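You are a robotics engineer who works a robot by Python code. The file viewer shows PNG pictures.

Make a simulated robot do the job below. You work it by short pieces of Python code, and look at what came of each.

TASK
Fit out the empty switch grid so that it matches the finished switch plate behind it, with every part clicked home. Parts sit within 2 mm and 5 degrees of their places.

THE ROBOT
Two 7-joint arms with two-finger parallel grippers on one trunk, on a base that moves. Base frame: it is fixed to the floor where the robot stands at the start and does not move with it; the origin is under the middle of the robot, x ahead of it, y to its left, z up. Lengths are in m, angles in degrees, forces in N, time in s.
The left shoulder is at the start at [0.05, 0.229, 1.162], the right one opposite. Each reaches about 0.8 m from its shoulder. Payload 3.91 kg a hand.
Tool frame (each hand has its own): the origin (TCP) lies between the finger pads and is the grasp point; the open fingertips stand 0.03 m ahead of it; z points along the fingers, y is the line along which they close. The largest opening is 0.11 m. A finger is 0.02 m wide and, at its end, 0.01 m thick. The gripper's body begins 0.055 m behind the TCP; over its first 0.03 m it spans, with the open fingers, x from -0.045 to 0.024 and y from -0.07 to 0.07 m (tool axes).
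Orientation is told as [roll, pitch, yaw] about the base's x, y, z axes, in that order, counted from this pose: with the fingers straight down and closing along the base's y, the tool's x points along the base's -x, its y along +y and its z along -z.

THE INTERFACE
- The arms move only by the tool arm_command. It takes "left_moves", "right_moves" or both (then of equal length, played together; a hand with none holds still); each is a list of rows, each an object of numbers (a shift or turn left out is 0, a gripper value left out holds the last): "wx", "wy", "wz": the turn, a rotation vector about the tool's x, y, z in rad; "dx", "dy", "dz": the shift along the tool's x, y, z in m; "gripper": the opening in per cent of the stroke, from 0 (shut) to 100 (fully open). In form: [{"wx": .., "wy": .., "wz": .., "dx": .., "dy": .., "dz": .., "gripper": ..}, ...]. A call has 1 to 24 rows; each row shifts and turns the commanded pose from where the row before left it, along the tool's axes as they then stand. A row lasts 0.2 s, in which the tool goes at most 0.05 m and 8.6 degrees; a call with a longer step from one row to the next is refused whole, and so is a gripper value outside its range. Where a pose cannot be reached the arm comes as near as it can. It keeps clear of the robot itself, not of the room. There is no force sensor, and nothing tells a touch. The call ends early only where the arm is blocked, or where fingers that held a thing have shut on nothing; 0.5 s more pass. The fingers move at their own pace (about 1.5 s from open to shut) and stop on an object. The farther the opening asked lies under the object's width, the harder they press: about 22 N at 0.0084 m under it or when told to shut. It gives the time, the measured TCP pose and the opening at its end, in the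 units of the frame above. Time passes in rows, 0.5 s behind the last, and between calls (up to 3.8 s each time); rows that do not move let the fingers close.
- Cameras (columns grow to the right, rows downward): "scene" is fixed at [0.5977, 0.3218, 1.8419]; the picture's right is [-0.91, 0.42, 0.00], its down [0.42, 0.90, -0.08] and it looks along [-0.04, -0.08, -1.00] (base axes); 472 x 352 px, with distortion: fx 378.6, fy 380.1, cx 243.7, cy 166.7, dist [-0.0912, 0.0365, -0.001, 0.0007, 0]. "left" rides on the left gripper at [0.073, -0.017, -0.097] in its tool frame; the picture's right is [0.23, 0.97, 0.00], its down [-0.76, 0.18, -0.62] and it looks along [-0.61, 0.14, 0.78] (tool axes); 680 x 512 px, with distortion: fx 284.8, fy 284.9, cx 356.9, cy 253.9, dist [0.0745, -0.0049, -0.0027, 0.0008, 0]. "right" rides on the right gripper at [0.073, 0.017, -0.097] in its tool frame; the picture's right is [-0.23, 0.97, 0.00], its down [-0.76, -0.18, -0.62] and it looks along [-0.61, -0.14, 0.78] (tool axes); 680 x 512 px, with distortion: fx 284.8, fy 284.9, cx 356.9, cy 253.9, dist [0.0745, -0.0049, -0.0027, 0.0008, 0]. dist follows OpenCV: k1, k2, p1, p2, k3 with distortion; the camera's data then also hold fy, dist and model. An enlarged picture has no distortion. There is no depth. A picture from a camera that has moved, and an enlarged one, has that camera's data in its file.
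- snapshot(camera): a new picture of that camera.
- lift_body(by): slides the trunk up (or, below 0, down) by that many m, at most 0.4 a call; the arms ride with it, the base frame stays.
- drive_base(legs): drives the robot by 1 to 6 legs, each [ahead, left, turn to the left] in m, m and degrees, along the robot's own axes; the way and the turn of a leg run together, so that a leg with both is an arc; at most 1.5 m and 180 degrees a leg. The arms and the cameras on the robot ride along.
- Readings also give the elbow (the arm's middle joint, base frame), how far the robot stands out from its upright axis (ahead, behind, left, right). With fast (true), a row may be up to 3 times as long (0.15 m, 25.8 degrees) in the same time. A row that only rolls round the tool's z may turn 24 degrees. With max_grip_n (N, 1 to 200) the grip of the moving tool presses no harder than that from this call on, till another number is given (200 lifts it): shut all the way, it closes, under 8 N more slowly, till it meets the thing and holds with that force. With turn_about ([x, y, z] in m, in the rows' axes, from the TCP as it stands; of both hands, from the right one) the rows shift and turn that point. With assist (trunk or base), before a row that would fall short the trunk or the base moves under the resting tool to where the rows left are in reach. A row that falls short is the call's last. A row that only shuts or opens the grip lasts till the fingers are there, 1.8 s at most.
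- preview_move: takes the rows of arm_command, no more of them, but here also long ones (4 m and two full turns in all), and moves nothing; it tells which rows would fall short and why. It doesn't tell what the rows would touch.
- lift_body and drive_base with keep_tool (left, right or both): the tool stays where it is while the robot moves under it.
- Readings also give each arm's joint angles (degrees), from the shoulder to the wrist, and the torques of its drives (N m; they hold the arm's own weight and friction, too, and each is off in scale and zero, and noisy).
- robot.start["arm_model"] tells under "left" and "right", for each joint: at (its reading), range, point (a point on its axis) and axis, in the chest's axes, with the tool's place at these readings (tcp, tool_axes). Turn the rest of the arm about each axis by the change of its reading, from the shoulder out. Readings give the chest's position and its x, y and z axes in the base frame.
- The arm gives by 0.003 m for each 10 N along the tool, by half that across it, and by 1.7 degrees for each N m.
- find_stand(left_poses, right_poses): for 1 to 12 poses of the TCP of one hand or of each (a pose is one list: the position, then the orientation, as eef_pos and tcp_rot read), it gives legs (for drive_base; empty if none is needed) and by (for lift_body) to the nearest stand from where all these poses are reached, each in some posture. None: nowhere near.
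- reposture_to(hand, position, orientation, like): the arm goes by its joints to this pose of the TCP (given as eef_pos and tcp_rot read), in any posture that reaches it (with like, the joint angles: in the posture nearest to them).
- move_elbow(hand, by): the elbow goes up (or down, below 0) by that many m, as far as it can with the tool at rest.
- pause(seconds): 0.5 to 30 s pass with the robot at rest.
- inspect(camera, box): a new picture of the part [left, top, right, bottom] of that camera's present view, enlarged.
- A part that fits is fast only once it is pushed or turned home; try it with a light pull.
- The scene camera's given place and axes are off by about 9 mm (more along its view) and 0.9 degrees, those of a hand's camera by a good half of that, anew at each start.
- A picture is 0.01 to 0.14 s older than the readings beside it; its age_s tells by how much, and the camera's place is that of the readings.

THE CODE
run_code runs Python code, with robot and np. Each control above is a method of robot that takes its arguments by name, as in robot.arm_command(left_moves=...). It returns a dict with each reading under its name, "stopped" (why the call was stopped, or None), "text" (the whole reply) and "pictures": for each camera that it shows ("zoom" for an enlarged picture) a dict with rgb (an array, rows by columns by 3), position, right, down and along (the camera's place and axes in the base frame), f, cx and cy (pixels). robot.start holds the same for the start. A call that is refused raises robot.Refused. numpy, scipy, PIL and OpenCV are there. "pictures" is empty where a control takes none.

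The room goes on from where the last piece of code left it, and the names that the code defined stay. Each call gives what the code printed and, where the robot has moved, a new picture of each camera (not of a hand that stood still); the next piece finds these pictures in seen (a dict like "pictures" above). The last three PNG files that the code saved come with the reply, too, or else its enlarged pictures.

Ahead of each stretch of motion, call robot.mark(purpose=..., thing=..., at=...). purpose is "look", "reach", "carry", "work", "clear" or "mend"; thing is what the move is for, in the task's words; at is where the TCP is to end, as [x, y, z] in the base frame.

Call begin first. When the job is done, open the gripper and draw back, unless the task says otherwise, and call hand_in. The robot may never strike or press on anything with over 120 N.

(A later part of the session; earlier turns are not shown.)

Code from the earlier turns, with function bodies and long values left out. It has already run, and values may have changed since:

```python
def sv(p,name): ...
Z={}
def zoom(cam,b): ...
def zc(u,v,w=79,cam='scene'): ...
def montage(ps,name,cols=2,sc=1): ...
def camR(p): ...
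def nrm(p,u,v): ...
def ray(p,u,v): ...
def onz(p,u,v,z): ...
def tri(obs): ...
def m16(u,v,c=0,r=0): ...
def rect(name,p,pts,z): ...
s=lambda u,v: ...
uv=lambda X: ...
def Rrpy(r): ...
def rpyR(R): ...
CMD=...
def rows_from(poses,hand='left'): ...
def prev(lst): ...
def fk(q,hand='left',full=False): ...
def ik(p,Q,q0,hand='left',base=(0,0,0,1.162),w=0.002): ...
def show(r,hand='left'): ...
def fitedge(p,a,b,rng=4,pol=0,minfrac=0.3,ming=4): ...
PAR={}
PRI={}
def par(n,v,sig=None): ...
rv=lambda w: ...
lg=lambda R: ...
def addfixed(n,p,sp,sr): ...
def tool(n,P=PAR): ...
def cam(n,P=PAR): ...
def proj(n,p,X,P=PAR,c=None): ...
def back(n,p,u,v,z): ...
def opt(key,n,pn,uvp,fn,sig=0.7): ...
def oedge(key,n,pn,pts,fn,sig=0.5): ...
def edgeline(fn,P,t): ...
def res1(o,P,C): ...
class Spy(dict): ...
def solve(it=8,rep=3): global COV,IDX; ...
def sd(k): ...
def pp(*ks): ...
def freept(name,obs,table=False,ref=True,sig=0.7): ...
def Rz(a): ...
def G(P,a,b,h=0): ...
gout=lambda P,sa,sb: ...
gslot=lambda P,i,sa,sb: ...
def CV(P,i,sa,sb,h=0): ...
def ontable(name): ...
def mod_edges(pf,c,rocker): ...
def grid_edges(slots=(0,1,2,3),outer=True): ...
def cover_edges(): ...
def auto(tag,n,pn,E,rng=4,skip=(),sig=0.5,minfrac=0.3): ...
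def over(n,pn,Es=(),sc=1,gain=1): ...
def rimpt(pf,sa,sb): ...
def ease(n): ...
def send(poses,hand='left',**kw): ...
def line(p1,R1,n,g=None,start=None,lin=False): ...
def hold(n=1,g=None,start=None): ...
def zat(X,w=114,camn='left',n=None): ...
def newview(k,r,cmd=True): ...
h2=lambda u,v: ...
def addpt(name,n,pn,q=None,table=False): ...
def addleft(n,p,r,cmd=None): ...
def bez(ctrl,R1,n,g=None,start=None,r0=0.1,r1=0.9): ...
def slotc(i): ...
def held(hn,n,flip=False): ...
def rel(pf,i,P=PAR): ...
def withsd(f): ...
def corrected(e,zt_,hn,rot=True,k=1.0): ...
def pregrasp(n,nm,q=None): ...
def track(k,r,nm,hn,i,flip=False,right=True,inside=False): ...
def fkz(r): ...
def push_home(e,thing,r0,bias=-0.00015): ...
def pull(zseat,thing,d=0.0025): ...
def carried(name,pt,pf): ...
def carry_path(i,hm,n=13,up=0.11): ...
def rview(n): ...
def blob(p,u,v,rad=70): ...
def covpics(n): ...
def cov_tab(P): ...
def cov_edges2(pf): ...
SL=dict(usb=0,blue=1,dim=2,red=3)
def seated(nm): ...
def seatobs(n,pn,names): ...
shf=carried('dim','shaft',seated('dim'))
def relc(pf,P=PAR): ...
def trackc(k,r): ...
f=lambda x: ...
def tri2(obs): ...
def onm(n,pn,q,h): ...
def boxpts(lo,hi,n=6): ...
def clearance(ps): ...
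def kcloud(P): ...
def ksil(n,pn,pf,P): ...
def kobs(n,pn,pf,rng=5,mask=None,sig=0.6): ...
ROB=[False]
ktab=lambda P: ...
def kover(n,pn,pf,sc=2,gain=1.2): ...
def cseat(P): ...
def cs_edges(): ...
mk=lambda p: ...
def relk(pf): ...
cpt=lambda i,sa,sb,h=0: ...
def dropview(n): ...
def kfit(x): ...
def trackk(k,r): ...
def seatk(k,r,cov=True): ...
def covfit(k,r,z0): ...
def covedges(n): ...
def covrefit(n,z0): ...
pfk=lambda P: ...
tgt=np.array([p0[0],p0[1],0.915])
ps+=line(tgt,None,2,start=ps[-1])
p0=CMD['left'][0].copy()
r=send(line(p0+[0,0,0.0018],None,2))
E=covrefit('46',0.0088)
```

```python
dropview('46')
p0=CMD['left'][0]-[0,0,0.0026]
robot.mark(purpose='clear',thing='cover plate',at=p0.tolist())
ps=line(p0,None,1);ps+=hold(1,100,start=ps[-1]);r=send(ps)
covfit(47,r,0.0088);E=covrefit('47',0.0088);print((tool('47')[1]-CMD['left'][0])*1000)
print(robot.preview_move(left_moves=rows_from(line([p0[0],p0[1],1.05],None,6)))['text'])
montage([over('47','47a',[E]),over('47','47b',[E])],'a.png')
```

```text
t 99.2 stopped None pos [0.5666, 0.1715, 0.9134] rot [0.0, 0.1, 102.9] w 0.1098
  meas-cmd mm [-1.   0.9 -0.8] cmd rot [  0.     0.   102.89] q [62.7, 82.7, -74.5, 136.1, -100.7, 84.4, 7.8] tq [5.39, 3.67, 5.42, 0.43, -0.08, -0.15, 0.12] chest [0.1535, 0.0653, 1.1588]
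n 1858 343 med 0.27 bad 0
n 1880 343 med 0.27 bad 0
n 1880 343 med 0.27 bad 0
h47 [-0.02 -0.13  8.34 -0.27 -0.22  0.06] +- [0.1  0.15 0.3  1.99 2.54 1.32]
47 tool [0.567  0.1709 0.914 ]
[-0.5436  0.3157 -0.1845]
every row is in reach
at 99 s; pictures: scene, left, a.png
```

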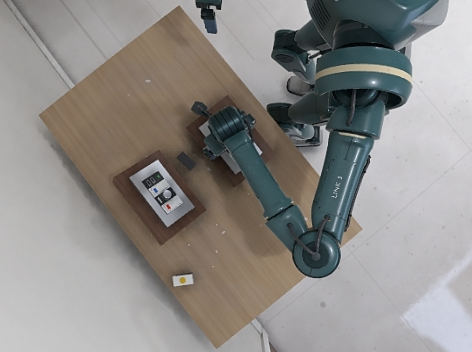

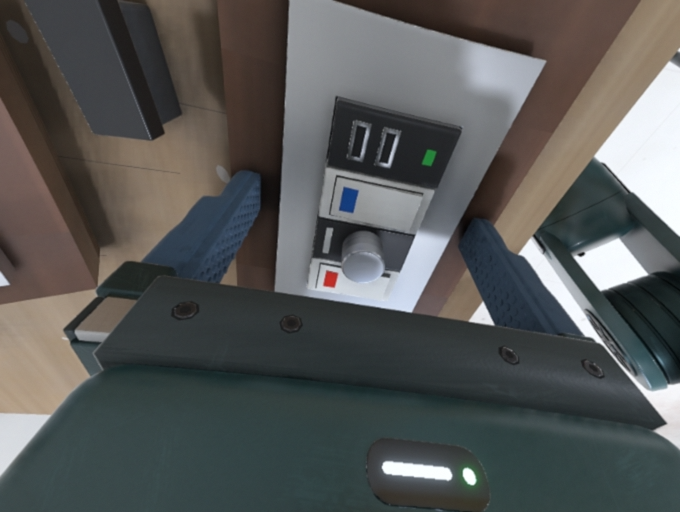

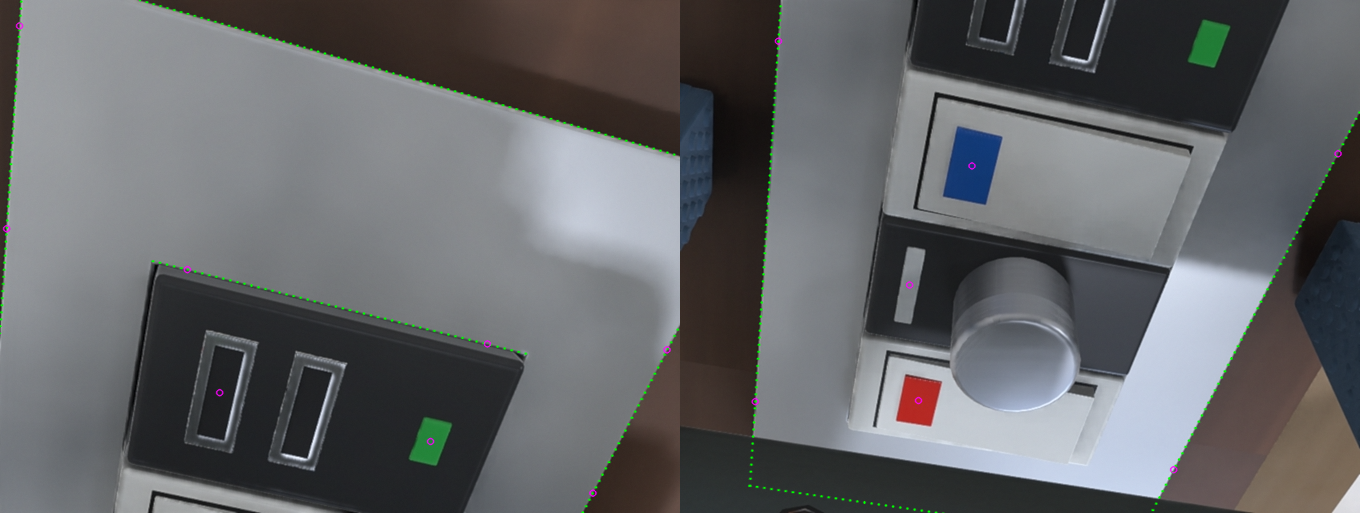

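```python
dropview('47')
p0=CMD['left'][0];tgt=[p0[0],p0[1],1.05]
robot.mark(purpose='clear',thing='switch plate',at=tgt)
r=send(line(tgt,None,6),max_grip_n=200)
n='48';newview(48,r,False)
Z['48a']=zat(PAR['grid'][:3]+[0,0,0.01],260,n=n);Z['48b']=zat(PAR['grid'][:3]+[0,0,0.01],170,n=n);Z['48c']=zat(G(PAR,0,-0.05,0.008),130,n=n);Z['48d']=zat(G(PAR,0,0.05,0.008),130,n=n)
E=covrefit(n,0.0088)
par('k48',[0,0.0001,-0.008],[.0003,.00015,.003]);pfk=lambda P:(np.eye(3),shf(P)+Rz(P['grid'][3])@P['k48'])
Z['48k']=zat(pfk(PAR)[1],114,n=n)
for rng in(4,2):ROB[0]=rng<4;kobs(n,'48k',pfk,rng);solve(3,rep=4.5)
pp('k48','h48')
Z['48R']=zc(615,50,128,'right')
montage([Z['48a'],zc(162,194,100)],'a.png');montage([np.asarray(Z[k]['rgb'])[150:270,290:410] for k in('30R','32R','48R')],'b.png',3,3)
```

```text
t 100.7 stopped None pos [0.5668, 0.1715, 1.0515] rot [0.0, 0.1, 102.8] w 0.1098
  meas-cmd mm [-0.8  0.9  1.5] cmd rot [  0.     0.   102.89] q [78.4, 80.5, -58.1, 134.8, -76.6, 105.7, 10.0] tq [6.11, 0.98, 5.36, -2.25, 0.02, -0.06, 0.19] chest [0.1535, 0.0653, 1.1588]
n 1858 343 med 0.28 bad 0
n 1884 343 med 0.28 bad 0
n 1884 343 med 0.28 bad 0
h48 [-0.03 -0.13  7.89 -1.95  0.01 -0.24] +- [0.11 0.16 0.53 2.33 2.61 1.35]
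48 tool [0.5663 0.1709 1.0516]
n 1968 346 med 0.27 bad 0
n 1966 346 med 0.27 bad 0
k48 [-0.03  0.13 -8.55] +- [0.12 0.14 0.52]
h48 [-0.03 -0.15  7.96 -1.96  0.01 -0.24] +- [0.11 0.15 0.52 2.33 2.61 1.35]
at 101 s; pictures: scene, left, a.png, b.png
```

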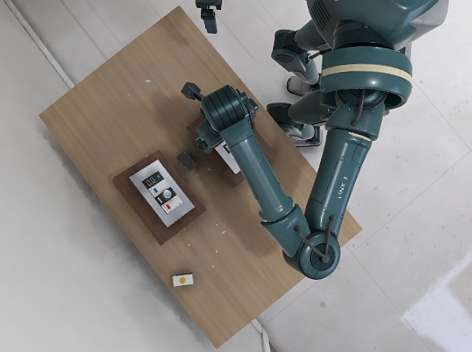

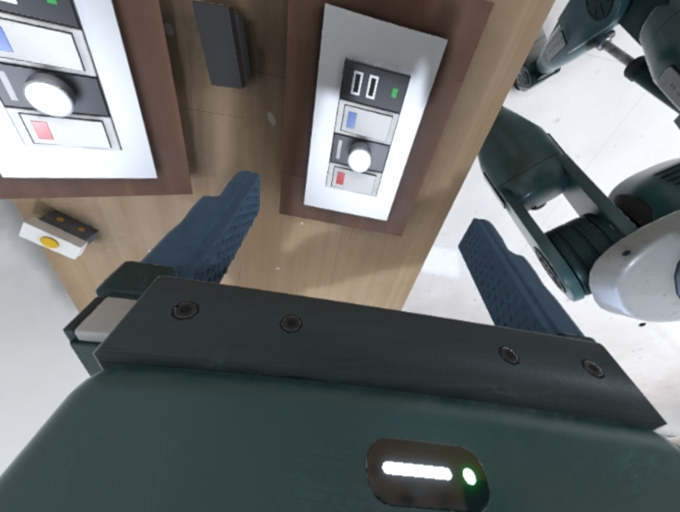

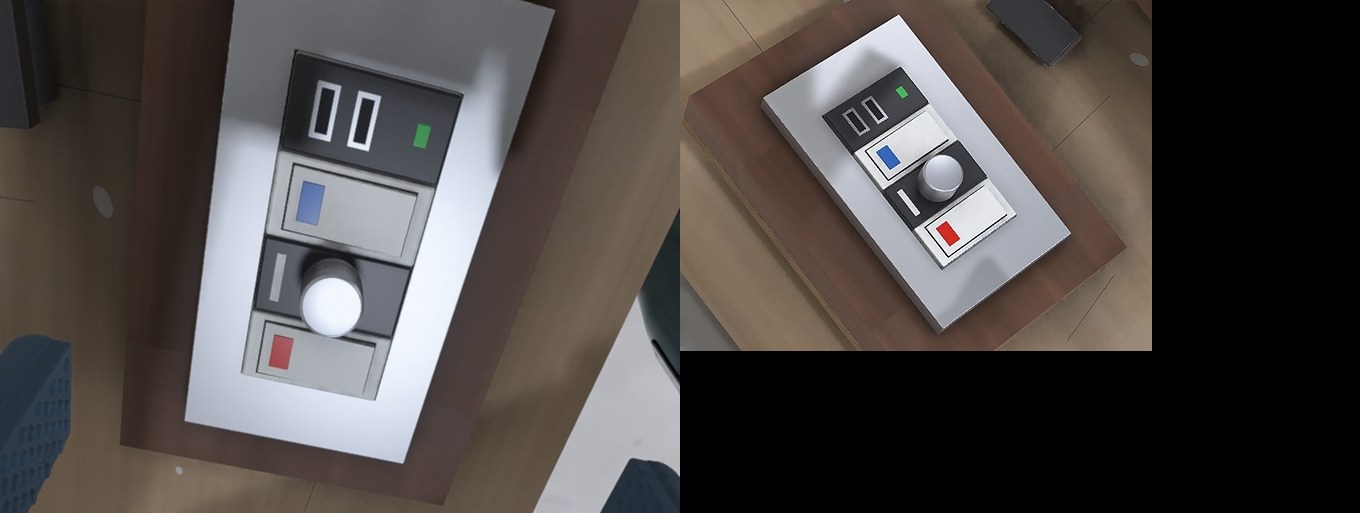

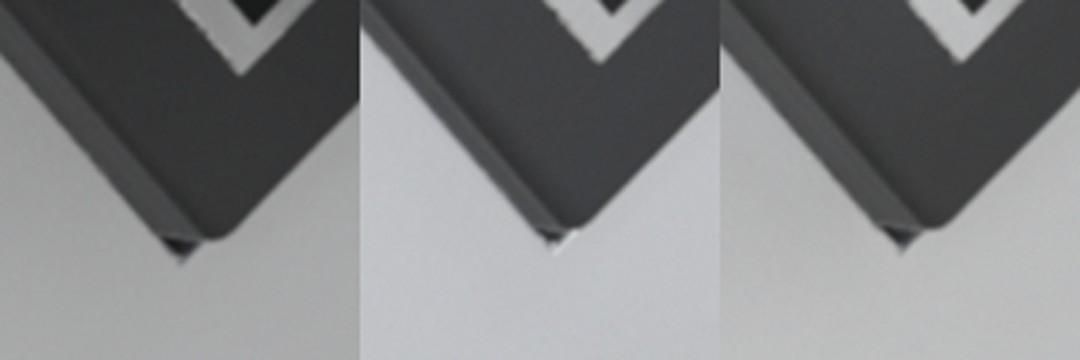

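```python
montage([zc(100,80,200,'left'),zc(370,135,190,'left')],'a.png')
```

```text
at 101 s; pictures: a.png
```

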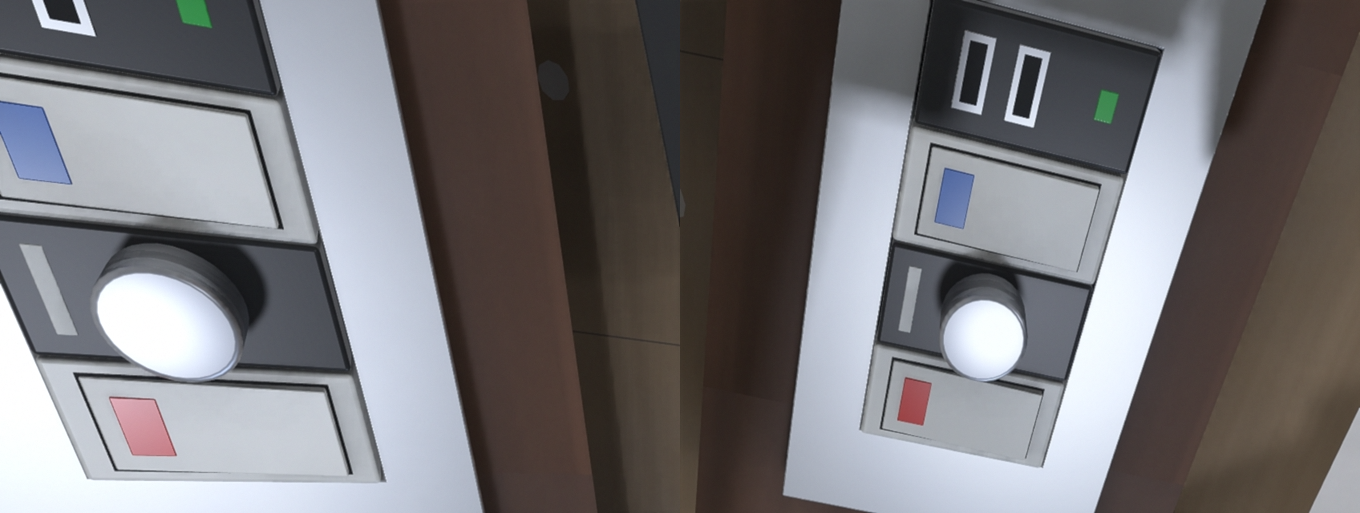

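Request:
hand_in()

```text
Handed in.
```

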